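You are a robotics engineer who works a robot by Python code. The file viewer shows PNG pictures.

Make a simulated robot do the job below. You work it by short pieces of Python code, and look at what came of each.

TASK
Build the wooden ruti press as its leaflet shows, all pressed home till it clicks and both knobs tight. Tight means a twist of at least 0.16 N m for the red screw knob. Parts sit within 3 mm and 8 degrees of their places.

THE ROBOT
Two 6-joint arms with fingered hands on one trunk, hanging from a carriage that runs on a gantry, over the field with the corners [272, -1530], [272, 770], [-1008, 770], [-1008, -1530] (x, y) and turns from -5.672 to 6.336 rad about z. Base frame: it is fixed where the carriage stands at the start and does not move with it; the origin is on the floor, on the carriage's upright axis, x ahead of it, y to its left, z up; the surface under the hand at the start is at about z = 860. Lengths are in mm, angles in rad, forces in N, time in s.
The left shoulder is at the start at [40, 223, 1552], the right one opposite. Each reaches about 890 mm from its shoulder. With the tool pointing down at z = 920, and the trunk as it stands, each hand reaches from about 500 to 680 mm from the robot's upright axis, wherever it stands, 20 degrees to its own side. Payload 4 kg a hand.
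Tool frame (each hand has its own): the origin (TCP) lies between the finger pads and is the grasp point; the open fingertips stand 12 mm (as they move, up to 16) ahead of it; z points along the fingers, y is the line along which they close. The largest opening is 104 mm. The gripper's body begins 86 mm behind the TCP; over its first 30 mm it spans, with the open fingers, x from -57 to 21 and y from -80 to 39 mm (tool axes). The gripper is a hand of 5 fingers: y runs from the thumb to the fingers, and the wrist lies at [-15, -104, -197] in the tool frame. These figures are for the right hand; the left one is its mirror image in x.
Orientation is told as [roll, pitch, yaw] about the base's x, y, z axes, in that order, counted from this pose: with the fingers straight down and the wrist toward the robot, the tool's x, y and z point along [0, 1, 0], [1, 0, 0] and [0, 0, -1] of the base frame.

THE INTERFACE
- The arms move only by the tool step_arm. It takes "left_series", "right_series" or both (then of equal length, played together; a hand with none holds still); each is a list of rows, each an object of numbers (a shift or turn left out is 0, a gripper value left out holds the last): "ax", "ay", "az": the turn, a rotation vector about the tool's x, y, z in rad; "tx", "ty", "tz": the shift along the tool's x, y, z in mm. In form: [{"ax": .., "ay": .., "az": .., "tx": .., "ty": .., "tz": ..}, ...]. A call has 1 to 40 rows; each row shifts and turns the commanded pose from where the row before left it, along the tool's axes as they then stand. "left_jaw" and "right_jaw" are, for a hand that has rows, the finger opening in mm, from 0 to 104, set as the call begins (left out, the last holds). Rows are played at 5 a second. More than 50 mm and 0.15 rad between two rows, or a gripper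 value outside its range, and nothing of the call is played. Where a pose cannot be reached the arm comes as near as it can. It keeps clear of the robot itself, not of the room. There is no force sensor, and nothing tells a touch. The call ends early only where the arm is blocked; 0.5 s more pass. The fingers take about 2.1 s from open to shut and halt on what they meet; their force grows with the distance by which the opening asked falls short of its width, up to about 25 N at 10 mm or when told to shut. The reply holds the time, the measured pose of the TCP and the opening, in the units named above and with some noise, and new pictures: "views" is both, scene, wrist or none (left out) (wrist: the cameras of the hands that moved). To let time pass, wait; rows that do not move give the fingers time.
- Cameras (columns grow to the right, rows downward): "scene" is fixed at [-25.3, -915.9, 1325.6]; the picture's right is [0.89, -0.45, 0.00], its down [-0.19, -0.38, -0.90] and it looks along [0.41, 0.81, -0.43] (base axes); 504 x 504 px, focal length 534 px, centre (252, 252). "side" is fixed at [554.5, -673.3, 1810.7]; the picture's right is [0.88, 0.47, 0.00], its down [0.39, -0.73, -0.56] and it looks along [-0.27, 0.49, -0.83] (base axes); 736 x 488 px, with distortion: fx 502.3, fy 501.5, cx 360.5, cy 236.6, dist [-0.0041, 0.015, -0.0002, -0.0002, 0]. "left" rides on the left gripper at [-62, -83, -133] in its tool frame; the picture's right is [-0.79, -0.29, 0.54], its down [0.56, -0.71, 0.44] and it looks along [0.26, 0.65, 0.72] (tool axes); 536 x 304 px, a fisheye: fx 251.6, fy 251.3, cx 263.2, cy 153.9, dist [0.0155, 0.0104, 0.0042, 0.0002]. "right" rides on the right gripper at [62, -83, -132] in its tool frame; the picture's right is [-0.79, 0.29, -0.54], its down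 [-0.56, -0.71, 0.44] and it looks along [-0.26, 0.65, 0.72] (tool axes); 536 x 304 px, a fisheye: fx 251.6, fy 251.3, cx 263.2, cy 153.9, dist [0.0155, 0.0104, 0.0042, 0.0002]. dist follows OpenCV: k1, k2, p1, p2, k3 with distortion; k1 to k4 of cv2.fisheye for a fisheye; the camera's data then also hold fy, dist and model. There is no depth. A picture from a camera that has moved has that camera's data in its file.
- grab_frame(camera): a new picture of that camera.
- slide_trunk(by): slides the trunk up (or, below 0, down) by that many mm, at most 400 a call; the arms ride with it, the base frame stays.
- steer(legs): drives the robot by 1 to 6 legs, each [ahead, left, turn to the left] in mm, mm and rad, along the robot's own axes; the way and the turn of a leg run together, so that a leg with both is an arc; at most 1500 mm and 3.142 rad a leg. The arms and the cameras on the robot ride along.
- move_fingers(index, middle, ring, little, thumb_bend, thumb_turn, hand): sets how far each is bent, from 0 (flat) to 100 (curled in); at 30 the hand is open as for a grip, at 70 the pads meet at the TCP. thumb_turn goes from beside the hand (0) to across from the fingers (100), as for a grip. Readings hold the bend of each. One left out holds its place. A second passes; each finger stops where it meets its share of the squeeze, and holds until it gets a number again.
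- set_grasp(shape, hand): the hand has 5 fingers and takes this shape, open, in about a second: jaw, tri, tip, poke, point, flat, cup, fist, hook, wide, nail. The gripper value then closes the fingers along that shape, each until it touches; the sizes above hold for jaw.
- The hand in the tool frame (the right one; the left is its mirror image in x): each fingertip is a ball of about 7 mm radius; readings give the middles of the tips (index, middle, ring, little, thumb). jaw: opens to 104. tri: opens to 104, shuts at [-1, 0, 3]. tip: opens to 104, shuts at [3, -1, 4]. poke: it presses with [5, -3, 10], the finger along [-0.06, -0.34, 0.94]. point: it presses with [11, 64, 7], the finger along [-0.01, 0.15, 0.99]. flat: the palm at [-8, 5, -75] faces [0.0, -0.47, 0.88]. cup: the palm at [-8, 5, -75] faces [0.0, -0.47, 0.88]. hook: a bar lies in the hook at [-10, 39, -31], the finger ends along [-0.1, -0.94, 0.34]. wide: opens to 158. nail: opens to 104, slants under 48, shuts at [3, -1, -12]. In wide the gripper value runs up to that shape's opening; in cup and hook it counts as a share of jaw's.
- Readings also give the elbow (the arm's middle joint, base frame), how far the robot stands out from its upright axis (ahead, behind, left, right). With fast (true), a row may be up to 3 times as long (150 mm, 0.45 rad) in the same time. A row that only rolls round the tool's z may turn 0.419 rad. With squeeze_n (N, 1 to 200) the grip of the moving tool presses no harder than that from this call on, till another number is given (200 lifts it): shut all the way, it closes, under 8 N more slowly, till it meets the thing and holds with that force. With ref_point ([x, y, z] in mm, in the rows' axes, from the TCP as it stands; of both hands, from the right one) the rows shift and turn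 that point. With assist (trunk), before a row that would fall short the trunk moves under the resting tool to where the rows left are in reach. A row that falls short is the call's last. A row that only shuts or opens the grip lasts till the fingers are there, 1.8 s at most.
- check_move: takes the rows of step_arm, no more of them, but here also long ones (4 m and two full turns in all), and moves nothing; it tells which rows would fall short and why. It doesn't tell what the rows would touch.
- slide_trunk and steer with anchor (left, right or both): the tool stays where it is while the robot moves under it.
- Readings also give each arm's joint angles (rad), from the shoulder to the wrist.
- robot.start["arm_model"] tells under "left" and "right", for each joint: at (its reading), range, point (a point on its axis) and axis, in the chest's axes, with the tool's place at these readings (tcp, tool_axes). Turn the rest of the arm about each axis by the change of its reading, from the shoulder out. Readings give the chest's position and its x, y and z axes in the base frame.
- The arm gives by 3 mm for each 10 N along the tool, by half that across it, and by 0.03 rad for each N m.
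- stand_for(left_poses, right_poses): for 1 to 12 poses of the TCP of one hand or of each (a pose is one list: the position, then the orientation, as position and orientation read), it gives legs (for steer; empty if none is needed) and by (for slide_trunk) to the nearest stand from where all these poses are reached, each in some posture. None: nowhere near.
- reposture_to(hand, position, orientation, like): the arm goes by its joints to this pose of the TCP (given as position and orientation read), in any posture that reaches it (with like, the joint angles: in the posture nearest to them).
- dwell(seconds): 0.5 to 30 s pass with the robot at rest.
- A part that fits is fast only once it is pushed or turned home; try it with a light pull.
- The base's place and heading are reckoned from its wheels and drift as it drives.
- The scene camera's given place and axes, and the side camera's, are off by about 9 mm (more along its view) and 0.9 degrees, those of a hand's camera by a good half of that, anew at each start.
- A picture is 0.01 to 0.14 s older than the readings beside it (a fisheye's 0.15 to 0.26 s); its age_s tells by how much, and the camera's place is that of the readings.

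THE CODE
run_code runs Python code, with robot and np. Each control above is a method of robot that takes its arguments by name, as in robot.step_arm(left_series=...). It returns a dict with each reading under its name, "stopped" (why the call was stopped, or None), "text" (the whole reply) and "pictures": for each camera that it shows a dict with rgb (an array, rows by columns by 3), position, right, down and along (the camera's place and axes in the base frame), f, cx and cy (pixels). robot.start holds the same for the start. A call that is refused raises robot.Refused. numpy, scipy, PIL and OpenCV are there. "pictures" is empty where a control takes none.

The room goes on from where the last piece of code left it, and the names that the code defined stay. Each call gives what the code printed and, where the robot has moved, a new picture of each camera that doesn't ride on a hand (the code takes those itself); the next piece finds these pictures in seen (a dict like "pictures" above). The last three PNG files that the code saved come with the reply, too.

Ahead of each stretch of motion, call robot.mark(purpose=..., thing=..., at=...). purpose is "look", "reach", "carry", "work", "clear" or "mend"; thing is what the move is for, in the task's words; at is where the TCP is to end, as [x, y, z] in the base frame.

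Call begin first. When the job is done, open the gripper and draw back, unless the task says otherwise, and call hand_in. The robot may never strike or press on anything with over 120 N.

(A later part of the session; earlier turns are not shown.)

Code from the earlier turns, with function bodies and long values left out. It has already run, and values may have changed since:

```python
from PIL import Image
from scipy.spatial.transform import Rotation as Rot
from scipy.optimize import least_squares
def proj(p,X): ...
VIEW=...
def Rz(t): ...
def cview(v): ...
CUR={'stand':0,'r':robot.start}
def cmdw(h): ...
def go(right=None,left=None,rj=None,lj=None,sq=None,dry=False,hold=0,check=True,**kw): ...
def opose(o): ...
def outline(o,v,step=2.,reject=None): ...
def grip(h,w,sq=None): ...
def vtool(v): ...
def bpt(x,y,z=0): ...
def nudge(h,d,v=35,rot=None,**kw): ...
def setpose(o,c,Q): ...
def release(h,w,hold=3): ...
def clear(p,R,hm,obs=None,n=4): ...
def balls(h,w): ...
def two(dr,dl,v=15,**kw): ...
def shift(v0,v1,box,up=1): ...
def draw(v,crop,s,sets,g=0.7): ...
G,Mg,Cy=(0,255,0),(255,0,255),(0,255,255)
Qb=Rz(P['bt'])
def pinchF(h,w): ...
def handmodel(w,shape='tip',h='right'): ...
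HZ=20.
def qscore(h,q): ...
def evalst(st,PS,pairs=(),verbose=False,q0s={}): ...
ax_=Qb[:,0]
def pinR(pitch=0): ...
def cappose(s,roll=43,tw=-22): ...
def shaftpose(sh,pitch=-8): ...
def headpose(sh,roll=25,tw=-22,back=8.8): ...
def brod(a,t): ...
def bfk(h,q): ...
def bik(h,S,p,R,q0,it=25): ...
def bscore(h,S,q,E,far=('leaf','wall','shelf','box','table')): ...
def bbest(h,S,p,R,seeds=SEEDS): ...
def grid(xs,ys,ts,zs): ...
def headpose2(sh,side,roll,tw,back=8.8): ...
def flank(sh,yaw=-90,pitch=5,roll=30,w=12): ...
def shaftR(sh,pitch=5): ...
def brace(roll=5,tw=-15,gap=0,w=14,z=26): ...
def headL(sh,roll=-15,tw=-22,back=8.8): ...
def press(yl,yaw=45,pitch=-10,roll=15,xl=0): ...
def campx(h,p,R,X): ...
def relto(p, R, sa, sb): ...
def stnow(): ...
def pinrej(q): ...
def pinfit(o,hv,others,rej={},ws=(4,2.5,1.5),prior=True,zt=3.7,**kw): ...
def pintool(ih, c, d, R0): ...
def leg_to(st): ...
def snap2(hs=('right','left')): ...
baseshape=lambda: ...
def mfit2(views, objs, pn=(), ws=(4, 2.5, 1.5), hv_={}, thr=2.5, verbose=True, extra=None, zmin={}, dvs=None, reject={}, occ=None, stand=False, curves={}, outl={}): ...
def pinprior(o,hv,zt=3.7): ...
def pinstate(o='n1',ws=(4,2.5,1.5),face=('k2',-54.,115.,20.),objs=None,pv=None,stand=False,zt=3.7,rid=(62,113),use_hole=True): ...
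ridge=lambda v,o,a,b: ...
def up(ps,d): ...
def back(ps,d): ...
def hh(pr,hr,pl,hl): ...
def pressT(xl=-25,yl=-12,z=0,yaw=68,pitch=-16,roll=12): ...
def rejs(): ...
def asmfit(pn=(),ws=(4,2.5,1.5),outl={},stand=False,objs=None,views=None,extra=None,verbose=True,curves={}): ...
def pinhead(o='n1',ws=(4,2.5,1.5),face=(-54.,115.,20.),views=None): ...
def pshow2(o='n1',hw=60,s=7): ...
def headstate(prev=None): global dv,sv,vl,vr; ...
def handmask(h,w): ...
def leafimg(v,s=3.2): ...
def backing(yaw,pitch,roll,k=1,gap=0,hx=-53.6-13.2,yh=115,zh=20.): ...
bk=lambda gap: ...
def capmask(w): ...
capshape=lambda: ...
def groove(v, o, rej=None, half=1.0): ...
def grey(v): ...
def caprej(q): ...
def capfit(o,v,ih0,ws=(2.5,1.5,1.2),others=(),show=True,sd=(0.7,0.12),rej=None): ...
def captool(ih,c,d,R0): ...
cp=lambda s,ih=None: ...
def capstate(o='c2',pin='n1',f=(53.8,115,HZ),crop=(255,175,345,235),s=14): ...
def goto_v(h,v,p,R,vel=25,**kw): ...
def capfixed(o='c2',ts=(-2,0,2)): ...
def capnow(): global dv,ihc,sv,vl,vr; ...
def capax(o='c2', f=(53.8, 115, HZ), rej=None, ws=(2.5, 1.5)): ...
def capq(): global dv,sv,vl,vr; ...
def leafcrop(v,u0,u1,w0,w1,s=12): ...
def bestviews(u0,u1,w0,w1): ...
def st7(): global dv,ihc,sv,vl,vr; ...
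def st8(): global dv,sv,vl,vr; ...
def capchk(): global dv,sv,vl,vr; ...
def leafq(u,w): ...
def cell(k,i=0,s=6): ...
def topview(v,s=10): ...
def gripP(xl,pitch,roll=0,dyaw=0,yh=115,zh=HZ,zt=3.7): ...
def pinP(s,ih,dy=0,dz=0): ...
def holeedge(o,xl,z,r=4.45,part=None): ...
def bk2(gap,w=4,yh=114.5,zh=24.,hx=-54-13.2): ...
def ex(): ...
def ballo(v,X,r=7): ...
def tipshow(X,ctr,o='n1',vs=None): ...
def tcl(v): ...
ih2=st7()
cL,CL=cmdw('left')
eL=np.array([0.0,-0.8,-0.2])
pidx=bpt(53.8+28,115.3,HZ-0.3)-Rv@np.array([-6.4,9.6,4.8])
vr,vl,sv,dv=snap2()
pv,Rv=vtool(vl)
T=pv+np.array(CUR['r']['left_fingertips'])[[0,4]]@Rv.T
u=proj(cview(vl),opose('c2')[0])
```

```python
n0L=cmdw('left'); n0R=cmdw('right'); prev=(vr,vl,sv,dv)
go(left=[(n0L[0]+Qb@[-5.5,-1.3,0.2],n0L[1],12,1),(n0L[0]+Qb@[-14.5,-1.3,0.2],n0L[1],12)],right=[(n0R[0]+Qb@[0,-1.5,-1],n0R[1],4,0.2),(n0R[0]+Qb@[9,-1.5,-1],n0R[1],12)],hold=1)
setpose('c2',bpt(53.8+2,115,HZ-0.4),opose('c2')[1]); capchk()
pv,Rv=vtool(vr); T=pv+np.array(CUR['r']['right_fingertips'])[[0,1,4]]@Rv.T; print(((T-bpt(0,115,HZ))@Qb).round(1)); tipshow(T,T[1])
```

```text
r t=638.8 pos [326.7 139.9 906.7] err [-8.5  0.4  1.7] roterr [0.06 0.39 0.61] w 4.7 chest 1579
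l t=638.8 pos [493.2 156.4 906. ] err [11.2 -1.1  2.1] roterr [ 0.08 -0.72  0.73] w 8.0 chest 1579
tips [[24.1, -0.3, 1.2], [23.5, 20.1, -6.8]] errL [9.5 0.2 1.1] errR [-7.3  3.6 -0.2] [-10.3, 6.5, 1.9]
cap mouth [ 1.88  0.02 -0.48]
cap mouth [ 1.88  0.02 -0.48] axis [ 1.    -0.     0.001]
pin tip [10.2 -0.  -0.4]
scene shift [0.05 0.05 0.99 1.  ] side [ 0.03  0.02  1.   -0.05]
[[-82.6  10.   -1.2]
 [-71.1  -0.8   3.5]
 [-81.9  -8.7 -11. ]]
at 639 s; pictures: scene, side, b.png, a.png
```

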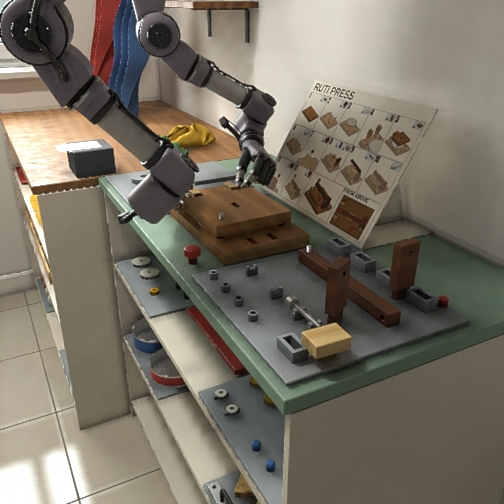

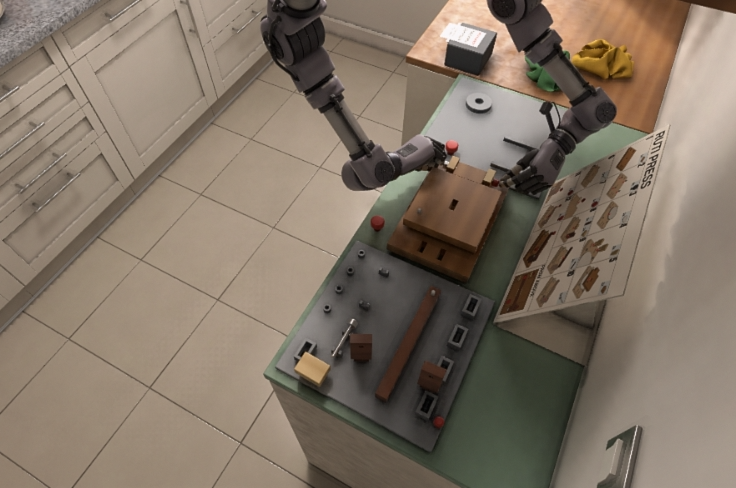

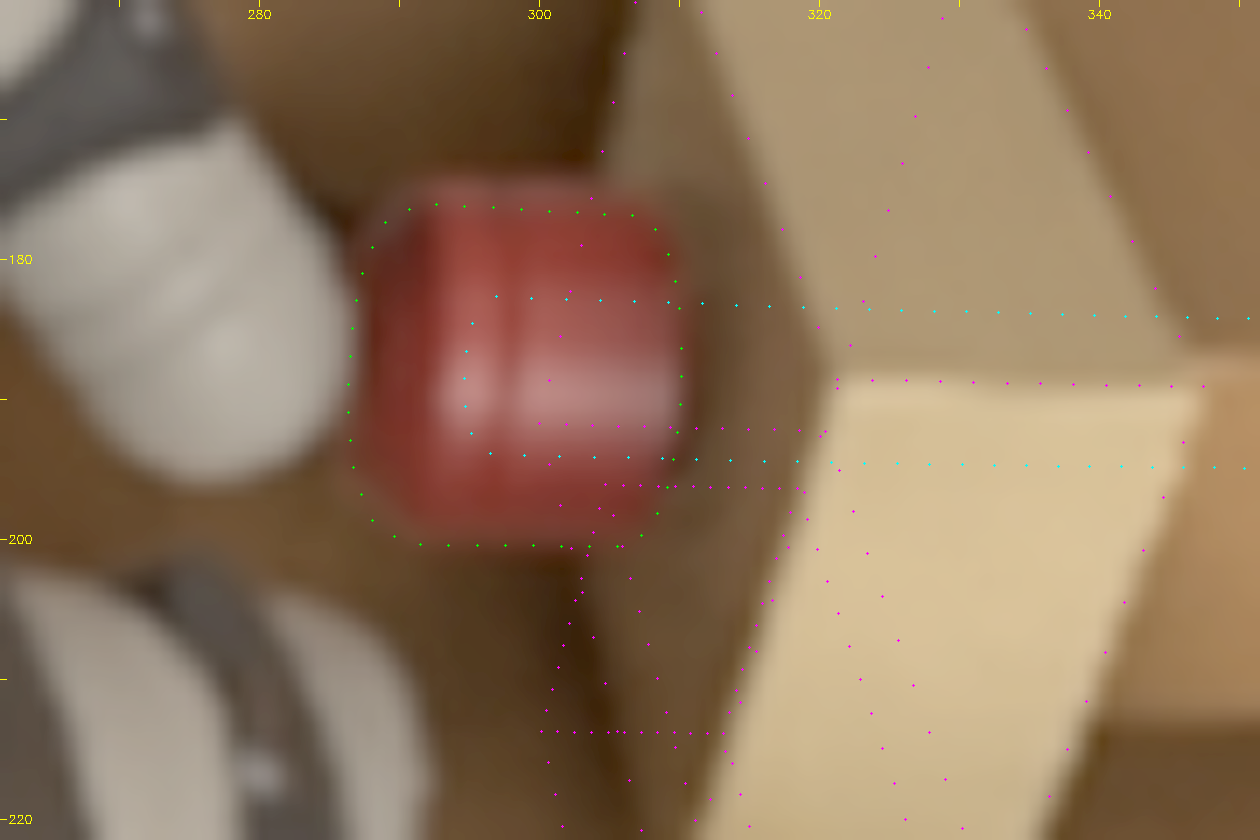

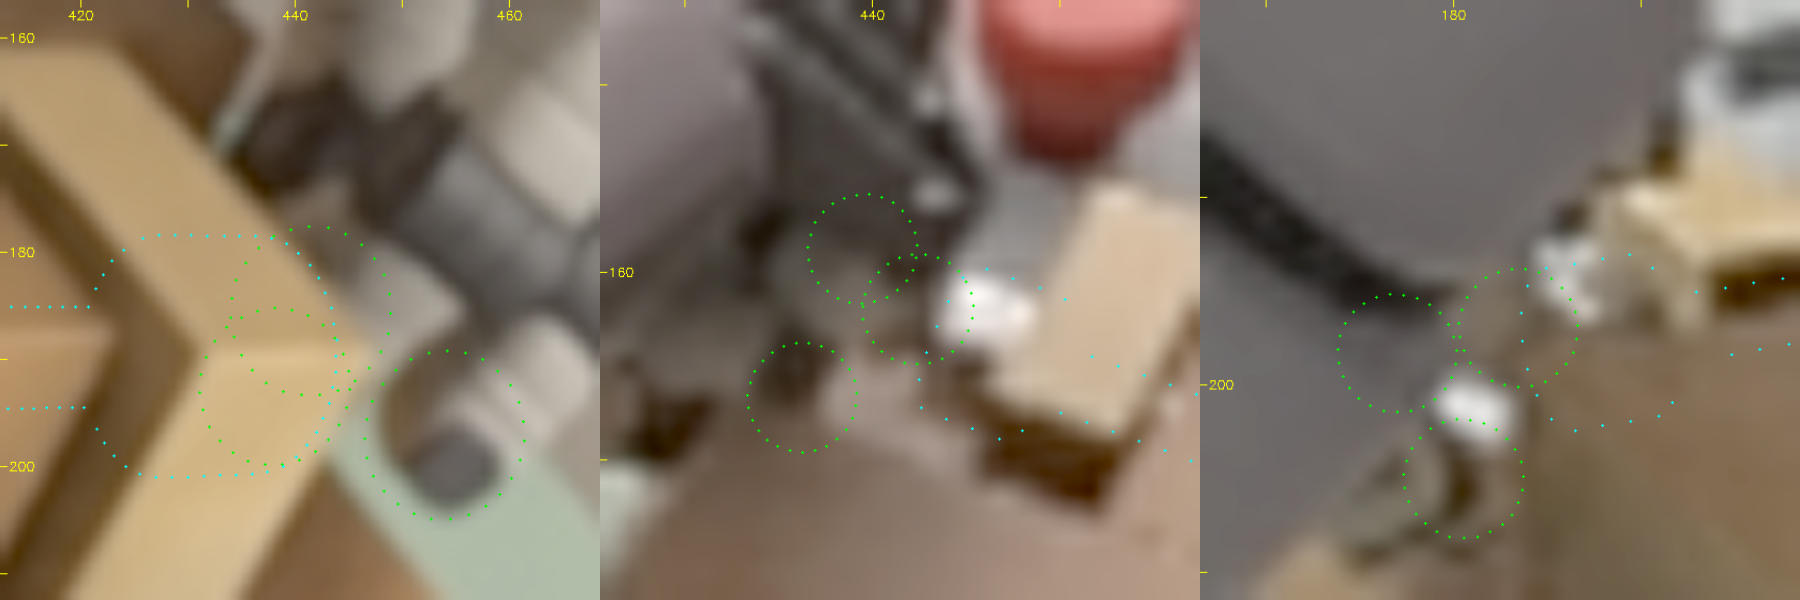

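```python
two(6.5*ax_,-6*ax_,v=10,hold=2)
capchk()
```

```text
r t=640.2 pos [326.5 139.8 906.5] err [-15.2   0.2   1.5] roterr [0.16 0.6  0.9 ] w 4.9 chest 1579
l t=640.2 pos [492.3 156.3 907.5] err [16.3 -1.1  3.6] roterr [ 0.17 -1.22  1.25] w 6.4 chest 1579
tips [[24.3, -0.3, 2.3], [23.6, 20.1, -5.7]] errL [15.6  0.3  2.3] errR [-13.9   3.5  -0.2] [-10.3, 6.5, 1.9]
cap mouth [ 2.77 -0.17 -0.25]
cap mouth [ 2.77 -0.17 -0.25] axis [ 1.    -0.     0.001]
pin tip [10.2 -0.  -0.4]
scene shift [0.03 0.02 1.   0.14] side [ 0.03  0.04  1.01 -0.24]
at 640 s; pictures: scene, side, b.png
```

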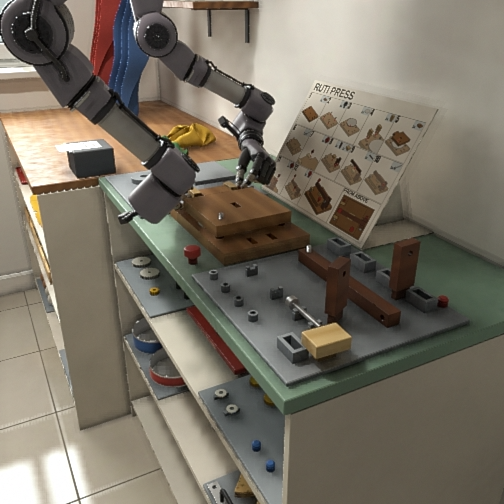

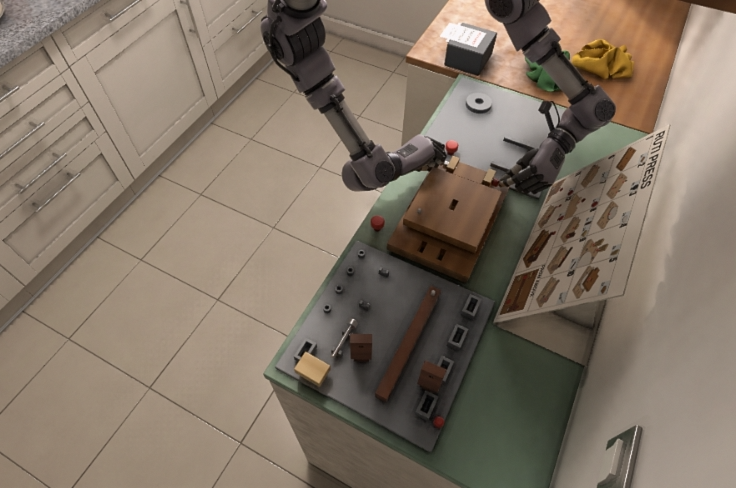

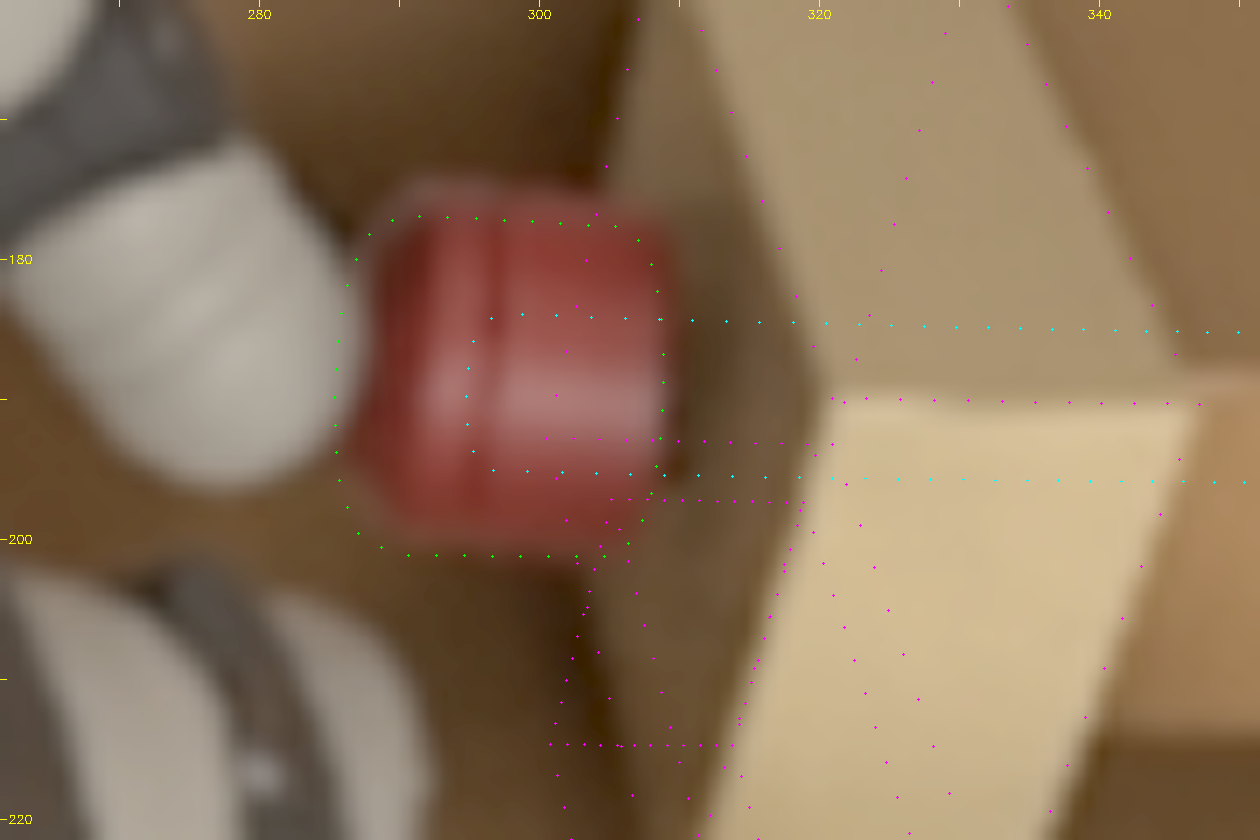

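```python
two(-19*ax_,17.5*ax_,v=35)
CL=cmdw('left')[1]; o_,F_=pinchF('left',20); Rv=Rot.from_rotvec(np.radians([-0.04,-0.12,0.06])).as_matrix()@CL
Rz_=Rz(np.radians(-2.5)); pp=bpt(53.8+10.6,115,HZ-0.3)-Rz_@Rv@o_; eL=np.array([0.3,-0.7,-0.2])
print(((pp+balls('left',21)@(Rz_@Rv).T-bpt(53.8,115,HZ))@Qb).round(1),clear(pp,Rz_@Rv,handmodel(21,'tip','left'),n=4))
go(left=[(pp-eL+16*ax_,Rz_@CL,25,3),(pp-eL,Rz_@CL,30)],lj=23)
setpose('c2',bpt(53.8+2,115,HZ-0.4),opose('c2')[1]); st8()
```

```text
r t=641.5 pos [321.5 137.3 906. ] err [-1.2 -2.1  1. ] roterr [ 0.07 -0.03  0.  ] w 2.1 chest 1579
l t=641.5 pos [494.2 154.8 904.4] err [ 0.6 -2.8  0.5] roterr [ 0.03 -0.15  0.25] w 4.6 chest 1579
[[ 11.8 -16.8   5.9]
 [  9.3  17.5  -6.7]] {'k1': 1.5, 'lid': 4.5, 'base': 6.2, 'mat2': 27.7}
l t=643.0 pos [481.9 148.5 908.4] err [ 2.5 -0.3  0.4] roterr [-0.   -0.05  0.31] w 24.6 chest 1579
tips [[12.4, -15.7, 6.7], [9.3, 19.8, -6.4]] errL [ 0.1  0.5 -0.2] tool [15.9  2.5  0.6] errR [3.2 1.3 0.2]
cap mouth [ 2.62  0.03 -0.46]
cap mouth [ 2.62  0.03 -0.46] axis [ 1.    -0.     0.001]
pin tip [10.2 -0.  -0.4]
at 643 s; pictures: scene, side, b.png
```

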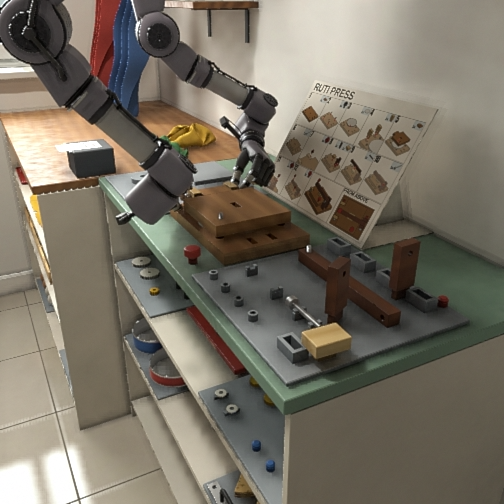

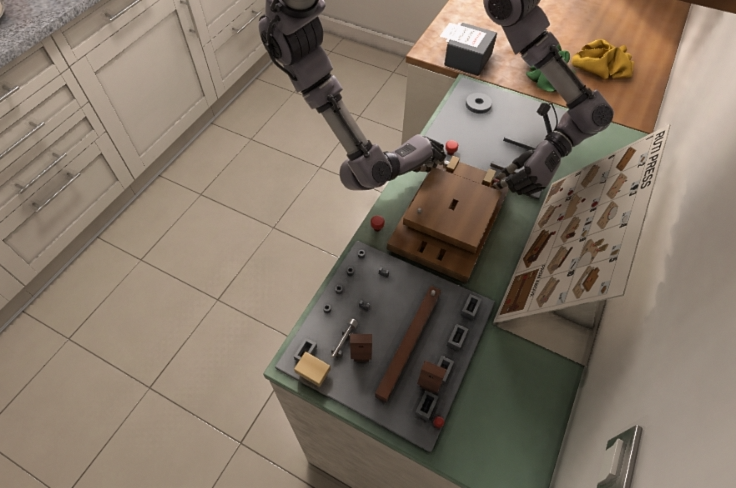

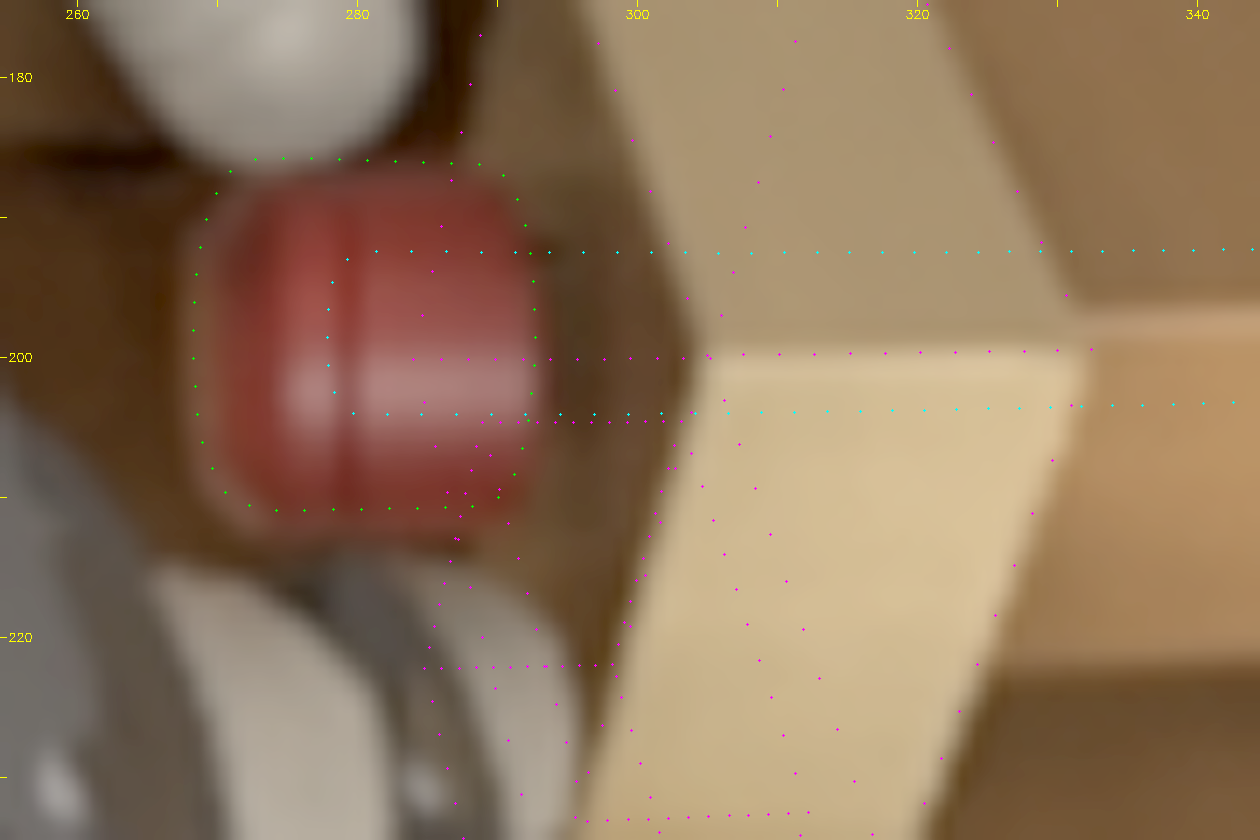

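```python
go(left=[(cmdw('left')[0]+Qb@[-0.3,-1.7,-0.3],cmdw('left')[1],6)],lj=0,sq=6,hold=7); st8(); prev=(vr,vl,sv,dv)
nudge('left',4*ax_,v=8,hold=1)
setpose('c2',bpt(53.8+4,115,HZ-0.4),opose('c2')[1]); st8(); print('scene shift',shift(prev[2],sv,(215,240,300,268)),'side',shift(prev[3],dv,(385,235,480,285)))
```

```text
l t=645.6 pos [481.3 146.  908. ] err [ 2.3 -1.1  0.3] roterr [-0.   -0.05  0.31] w 15.5 chest 1579
tips [[11.3, -14.4, 6.4], [11.9, 11.8, -3.3]] errL [0.1 0.  0.3] tool [15.7  0.4  0.8] errR [ 2.6  1.3 -0. ]
cap mouth [ 3.61 -0.13 -0.27]
cap mouth [ 3.61 -0.13 -0.27] axis [ 1.    -0.     0.001]
pin tip [10.2 -0.  -0.4]
l t=646.5 pos [484.1 147.3 908. ] err [1.1 0.1 0.3] roterr [-0.   -0.05  0.31] w 15.2 chest 1579
tips [[14.3, -14.5, 5.9], [14.9, 11.7, -3.8]] errL [-0.9 -0.1 -0.2] tool [18.7  0.3  0.3] errR [2.2 1.3 0. ]
cap mouth [ 6.27 -0.04 -0.31]
cap mouth [ 6.27 -0.04 -0.31] axis [ 1.    -0.     0.001]
pin tip [10.2 -0.  -0.4]
scene shift [0.04 0.   1.   0.17] side [ 0.03  0.01  1.01 -0.4 ]
at 647 s; pictures: scene, side, b.png
```

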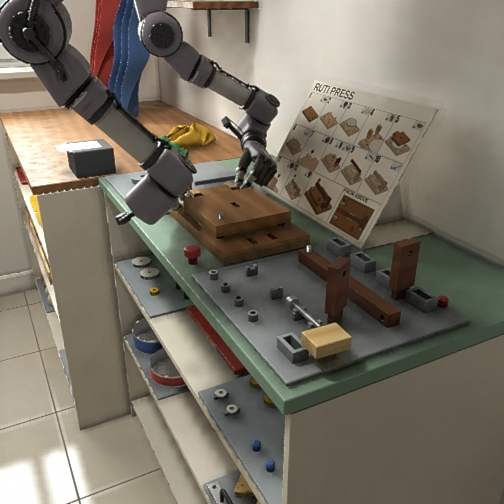

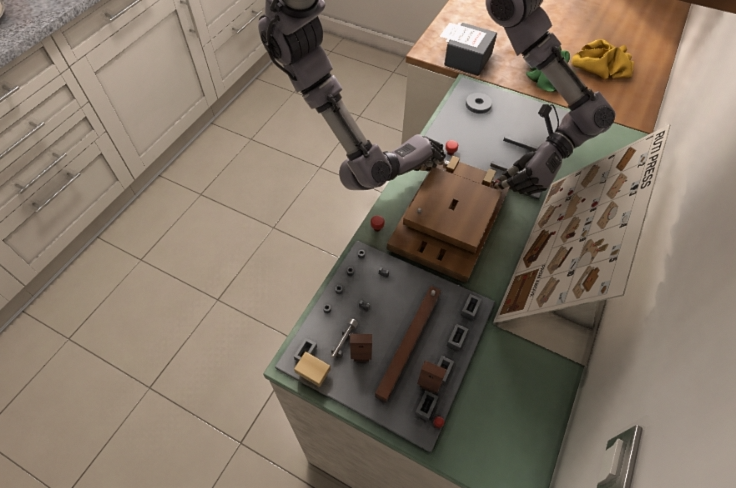

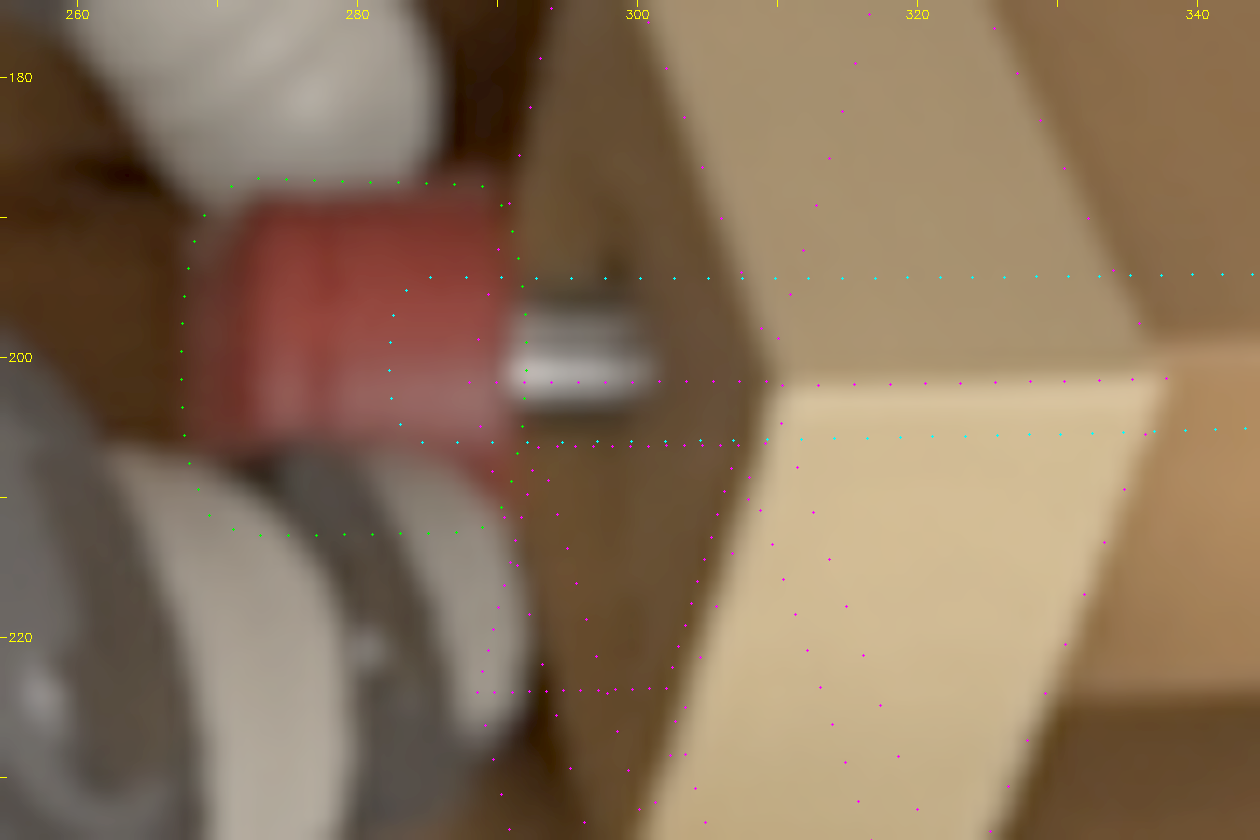

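```python
from scipy.special import ndtr
def fitlines(xs,pr,c0,lin=True):
    pr=(pr/255.)**2.2 if lin else pr/255.
    def model(q,ret=False):
        cs=q[:-1]; s=q[-1]; Bm=[np.ones_like(xs)]+[ndtr((xs-c)/s) for c in cs]+[np.exp(-0.5*((xs-c)/s)**2) for c in cs]
        Bm=np.array(Bm).T; co=np.linalg.lstsq(Bm,pr,rcond=None)[0]; return (Bm@co-pr).ravel()
    return model
def fit1(sp,y0,y1,x0,x1,c0,sig=None,dark=0.45):
    # regions of flat colour, each border drawn as a line of fixed width in a darkened colour
    xs=np.arange(x0,x1,0.25); pr=sp(np.linspace(y0,y1,25)[None],xs[:,None]).mean(1); n=len(c0)
    def res(q):
        cs=q[:n]; s=q[n]; wd=q[n+1]; e=[-1e9]+[t for c in cs for t in (c-wd/2,c+wd/2)]+[1e9]
        seg=[ndtr((e[i+1]-xs)/s)-ndtr((e[i]-xs)/s) for i in range(len(e)-1)]
        Bm=np.array([seg[2*i]+dark*0.5*((seg[2*i-1] if i else 0)+(seg[2*i+1] if i<n else 0)) for i in range(n+1)]).T
        co=np.linalg.lstsq(Bm,pr,rcond=None)[0]; return (Bm@co-pr).ravel()
    s=least_squares(res,np.r_[c0,1.5,1.2]); return s.x.round(2),round(float(np.sqrt(np.mean(s.fun**2))),2)
for v in ('R14','R16','R15'):
    try: sp=topview(v)
    except Exception as e: print(v,e); continue
    print(v,'cheek+',fit1(sp,127,131,30,64,[36,54]),fit1(sp,99,103,30,64,[36,54]))
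    print('  cheek-',fit1(sp,128,131,-64,-42,[-54]),fit1(sp,99,102,-64,-42,[-54]))
    print('  cap',fit1(sp,112,118,46,78,[54.5,64,69]))
    print('  head',fit1(sp,111,119,-77,-46,[-67.3,-54]))
    print('  lid',fit1(sp,20,60,76,91,[85]),fit1(sp,20,60,-91,-76,[-85]))
```

```text
R14 cheek+ (array([35.48, 53.78,  1.38,  1.45]), 1.56) (array([35.55, 54.13,  1.24,  2.06]), 1.52)
  cheek- (array([-54.26,   1.67,   1.08]), 0.76) (array([-54.23,   2.05,   0.8 ]), 0.48)
  cap (array([55.04, 65.03, 68.66,  1.52,  3.09]), 1.37)
  head (array([-65.85, -54.11,   2.01,   2.29]), 1.14)
  lid (array([84.77,  1.53,  0.91]), 0.54) (array([-84.01,   2.07,   0.82]), 0.57)
R16 cheek+ (array([35.79, 52.67,  1.68,  0.59]), 0.95) (array([35.66, 53.66,  2.  ,  1.63]), 1.03)
  cheek- (array([-54.25,   1.77,   1.24]), 1.02) (array([-54.09,   2.39,   1.9 ]), 0.88)
  cap (array([54.24, 66.36, 69.35,  2.06,  2.73]), 0.86)
  head (array([-66.03, -54.84,   2.57,   2.98]), 0.87)
  lid (array([84.39,  2.29,  1.19]), 0.67) (array([-84.69,   2.86,   1.23]), 0.64)
R15 cheek+ (array([34.55, 53.04,  2.19,  1.35]), 0.79) (array([35.67, 53.05,  2.02,  1.33]), 0.97)
  cheek- (array([-53.43,   2.17,   0.4 ]), 0.61) (array([-54.56,   2.38,   1.28]), 0.87)
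  cap (array([54.02, 66.41, 69.06,  2.27,  2.75]), 0.79)
  head (array([-65.55, -55.54,   3.1 ,   3.75]), 0.95)
  lid (array([84.36,  2.57,  1.29]), 0.68) (array([-86.2 ,   3.66,   2.52]), 0.75)
at 647 s; pictures: none, as the robot has not moved
```

```python
import time, inspect
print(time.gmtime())
vr,vl,sv,dv=snap2()
from PIL import Image
for n,v in (('a_r',vr),('a_l',vl),('a_d',dv)):
    Image.fromarray(v['rgb']).resize((v['rgb'].shape[1]*2,v['rgb'].shape[0]*2),Image.LANCZOS).save(n+'.png')
print(CUR['r']['text'][:3000])
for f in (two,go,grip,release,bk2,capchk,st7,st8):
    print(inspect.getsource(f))
```

```text
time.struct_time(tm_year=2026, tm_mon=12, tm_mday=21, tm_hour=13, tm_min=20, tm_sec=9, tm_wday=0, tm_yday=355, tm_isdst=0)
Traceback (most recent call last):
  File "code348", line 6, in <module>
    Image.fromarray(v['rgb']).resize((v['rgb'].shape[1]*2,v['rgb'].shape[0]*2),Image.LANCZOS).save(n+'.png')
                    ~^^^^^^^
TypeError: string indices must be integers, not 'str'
at 647 s; pictures: none, as the robot has not moved
```

```python
def sav(v,n,k=2):
    im=VIEW[v]['p']['rgb']; Image.fromarray(im).resize((im.shape[1]*k,im.shape[0]*k),Image.LANCZOS).save(n)
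sav(vl,'a.png',3); sav(vr,'b.png',3); sav(dv,'c.png',2)
```

```text
at 647 s; pictures: a.png, b.png, c.png
```

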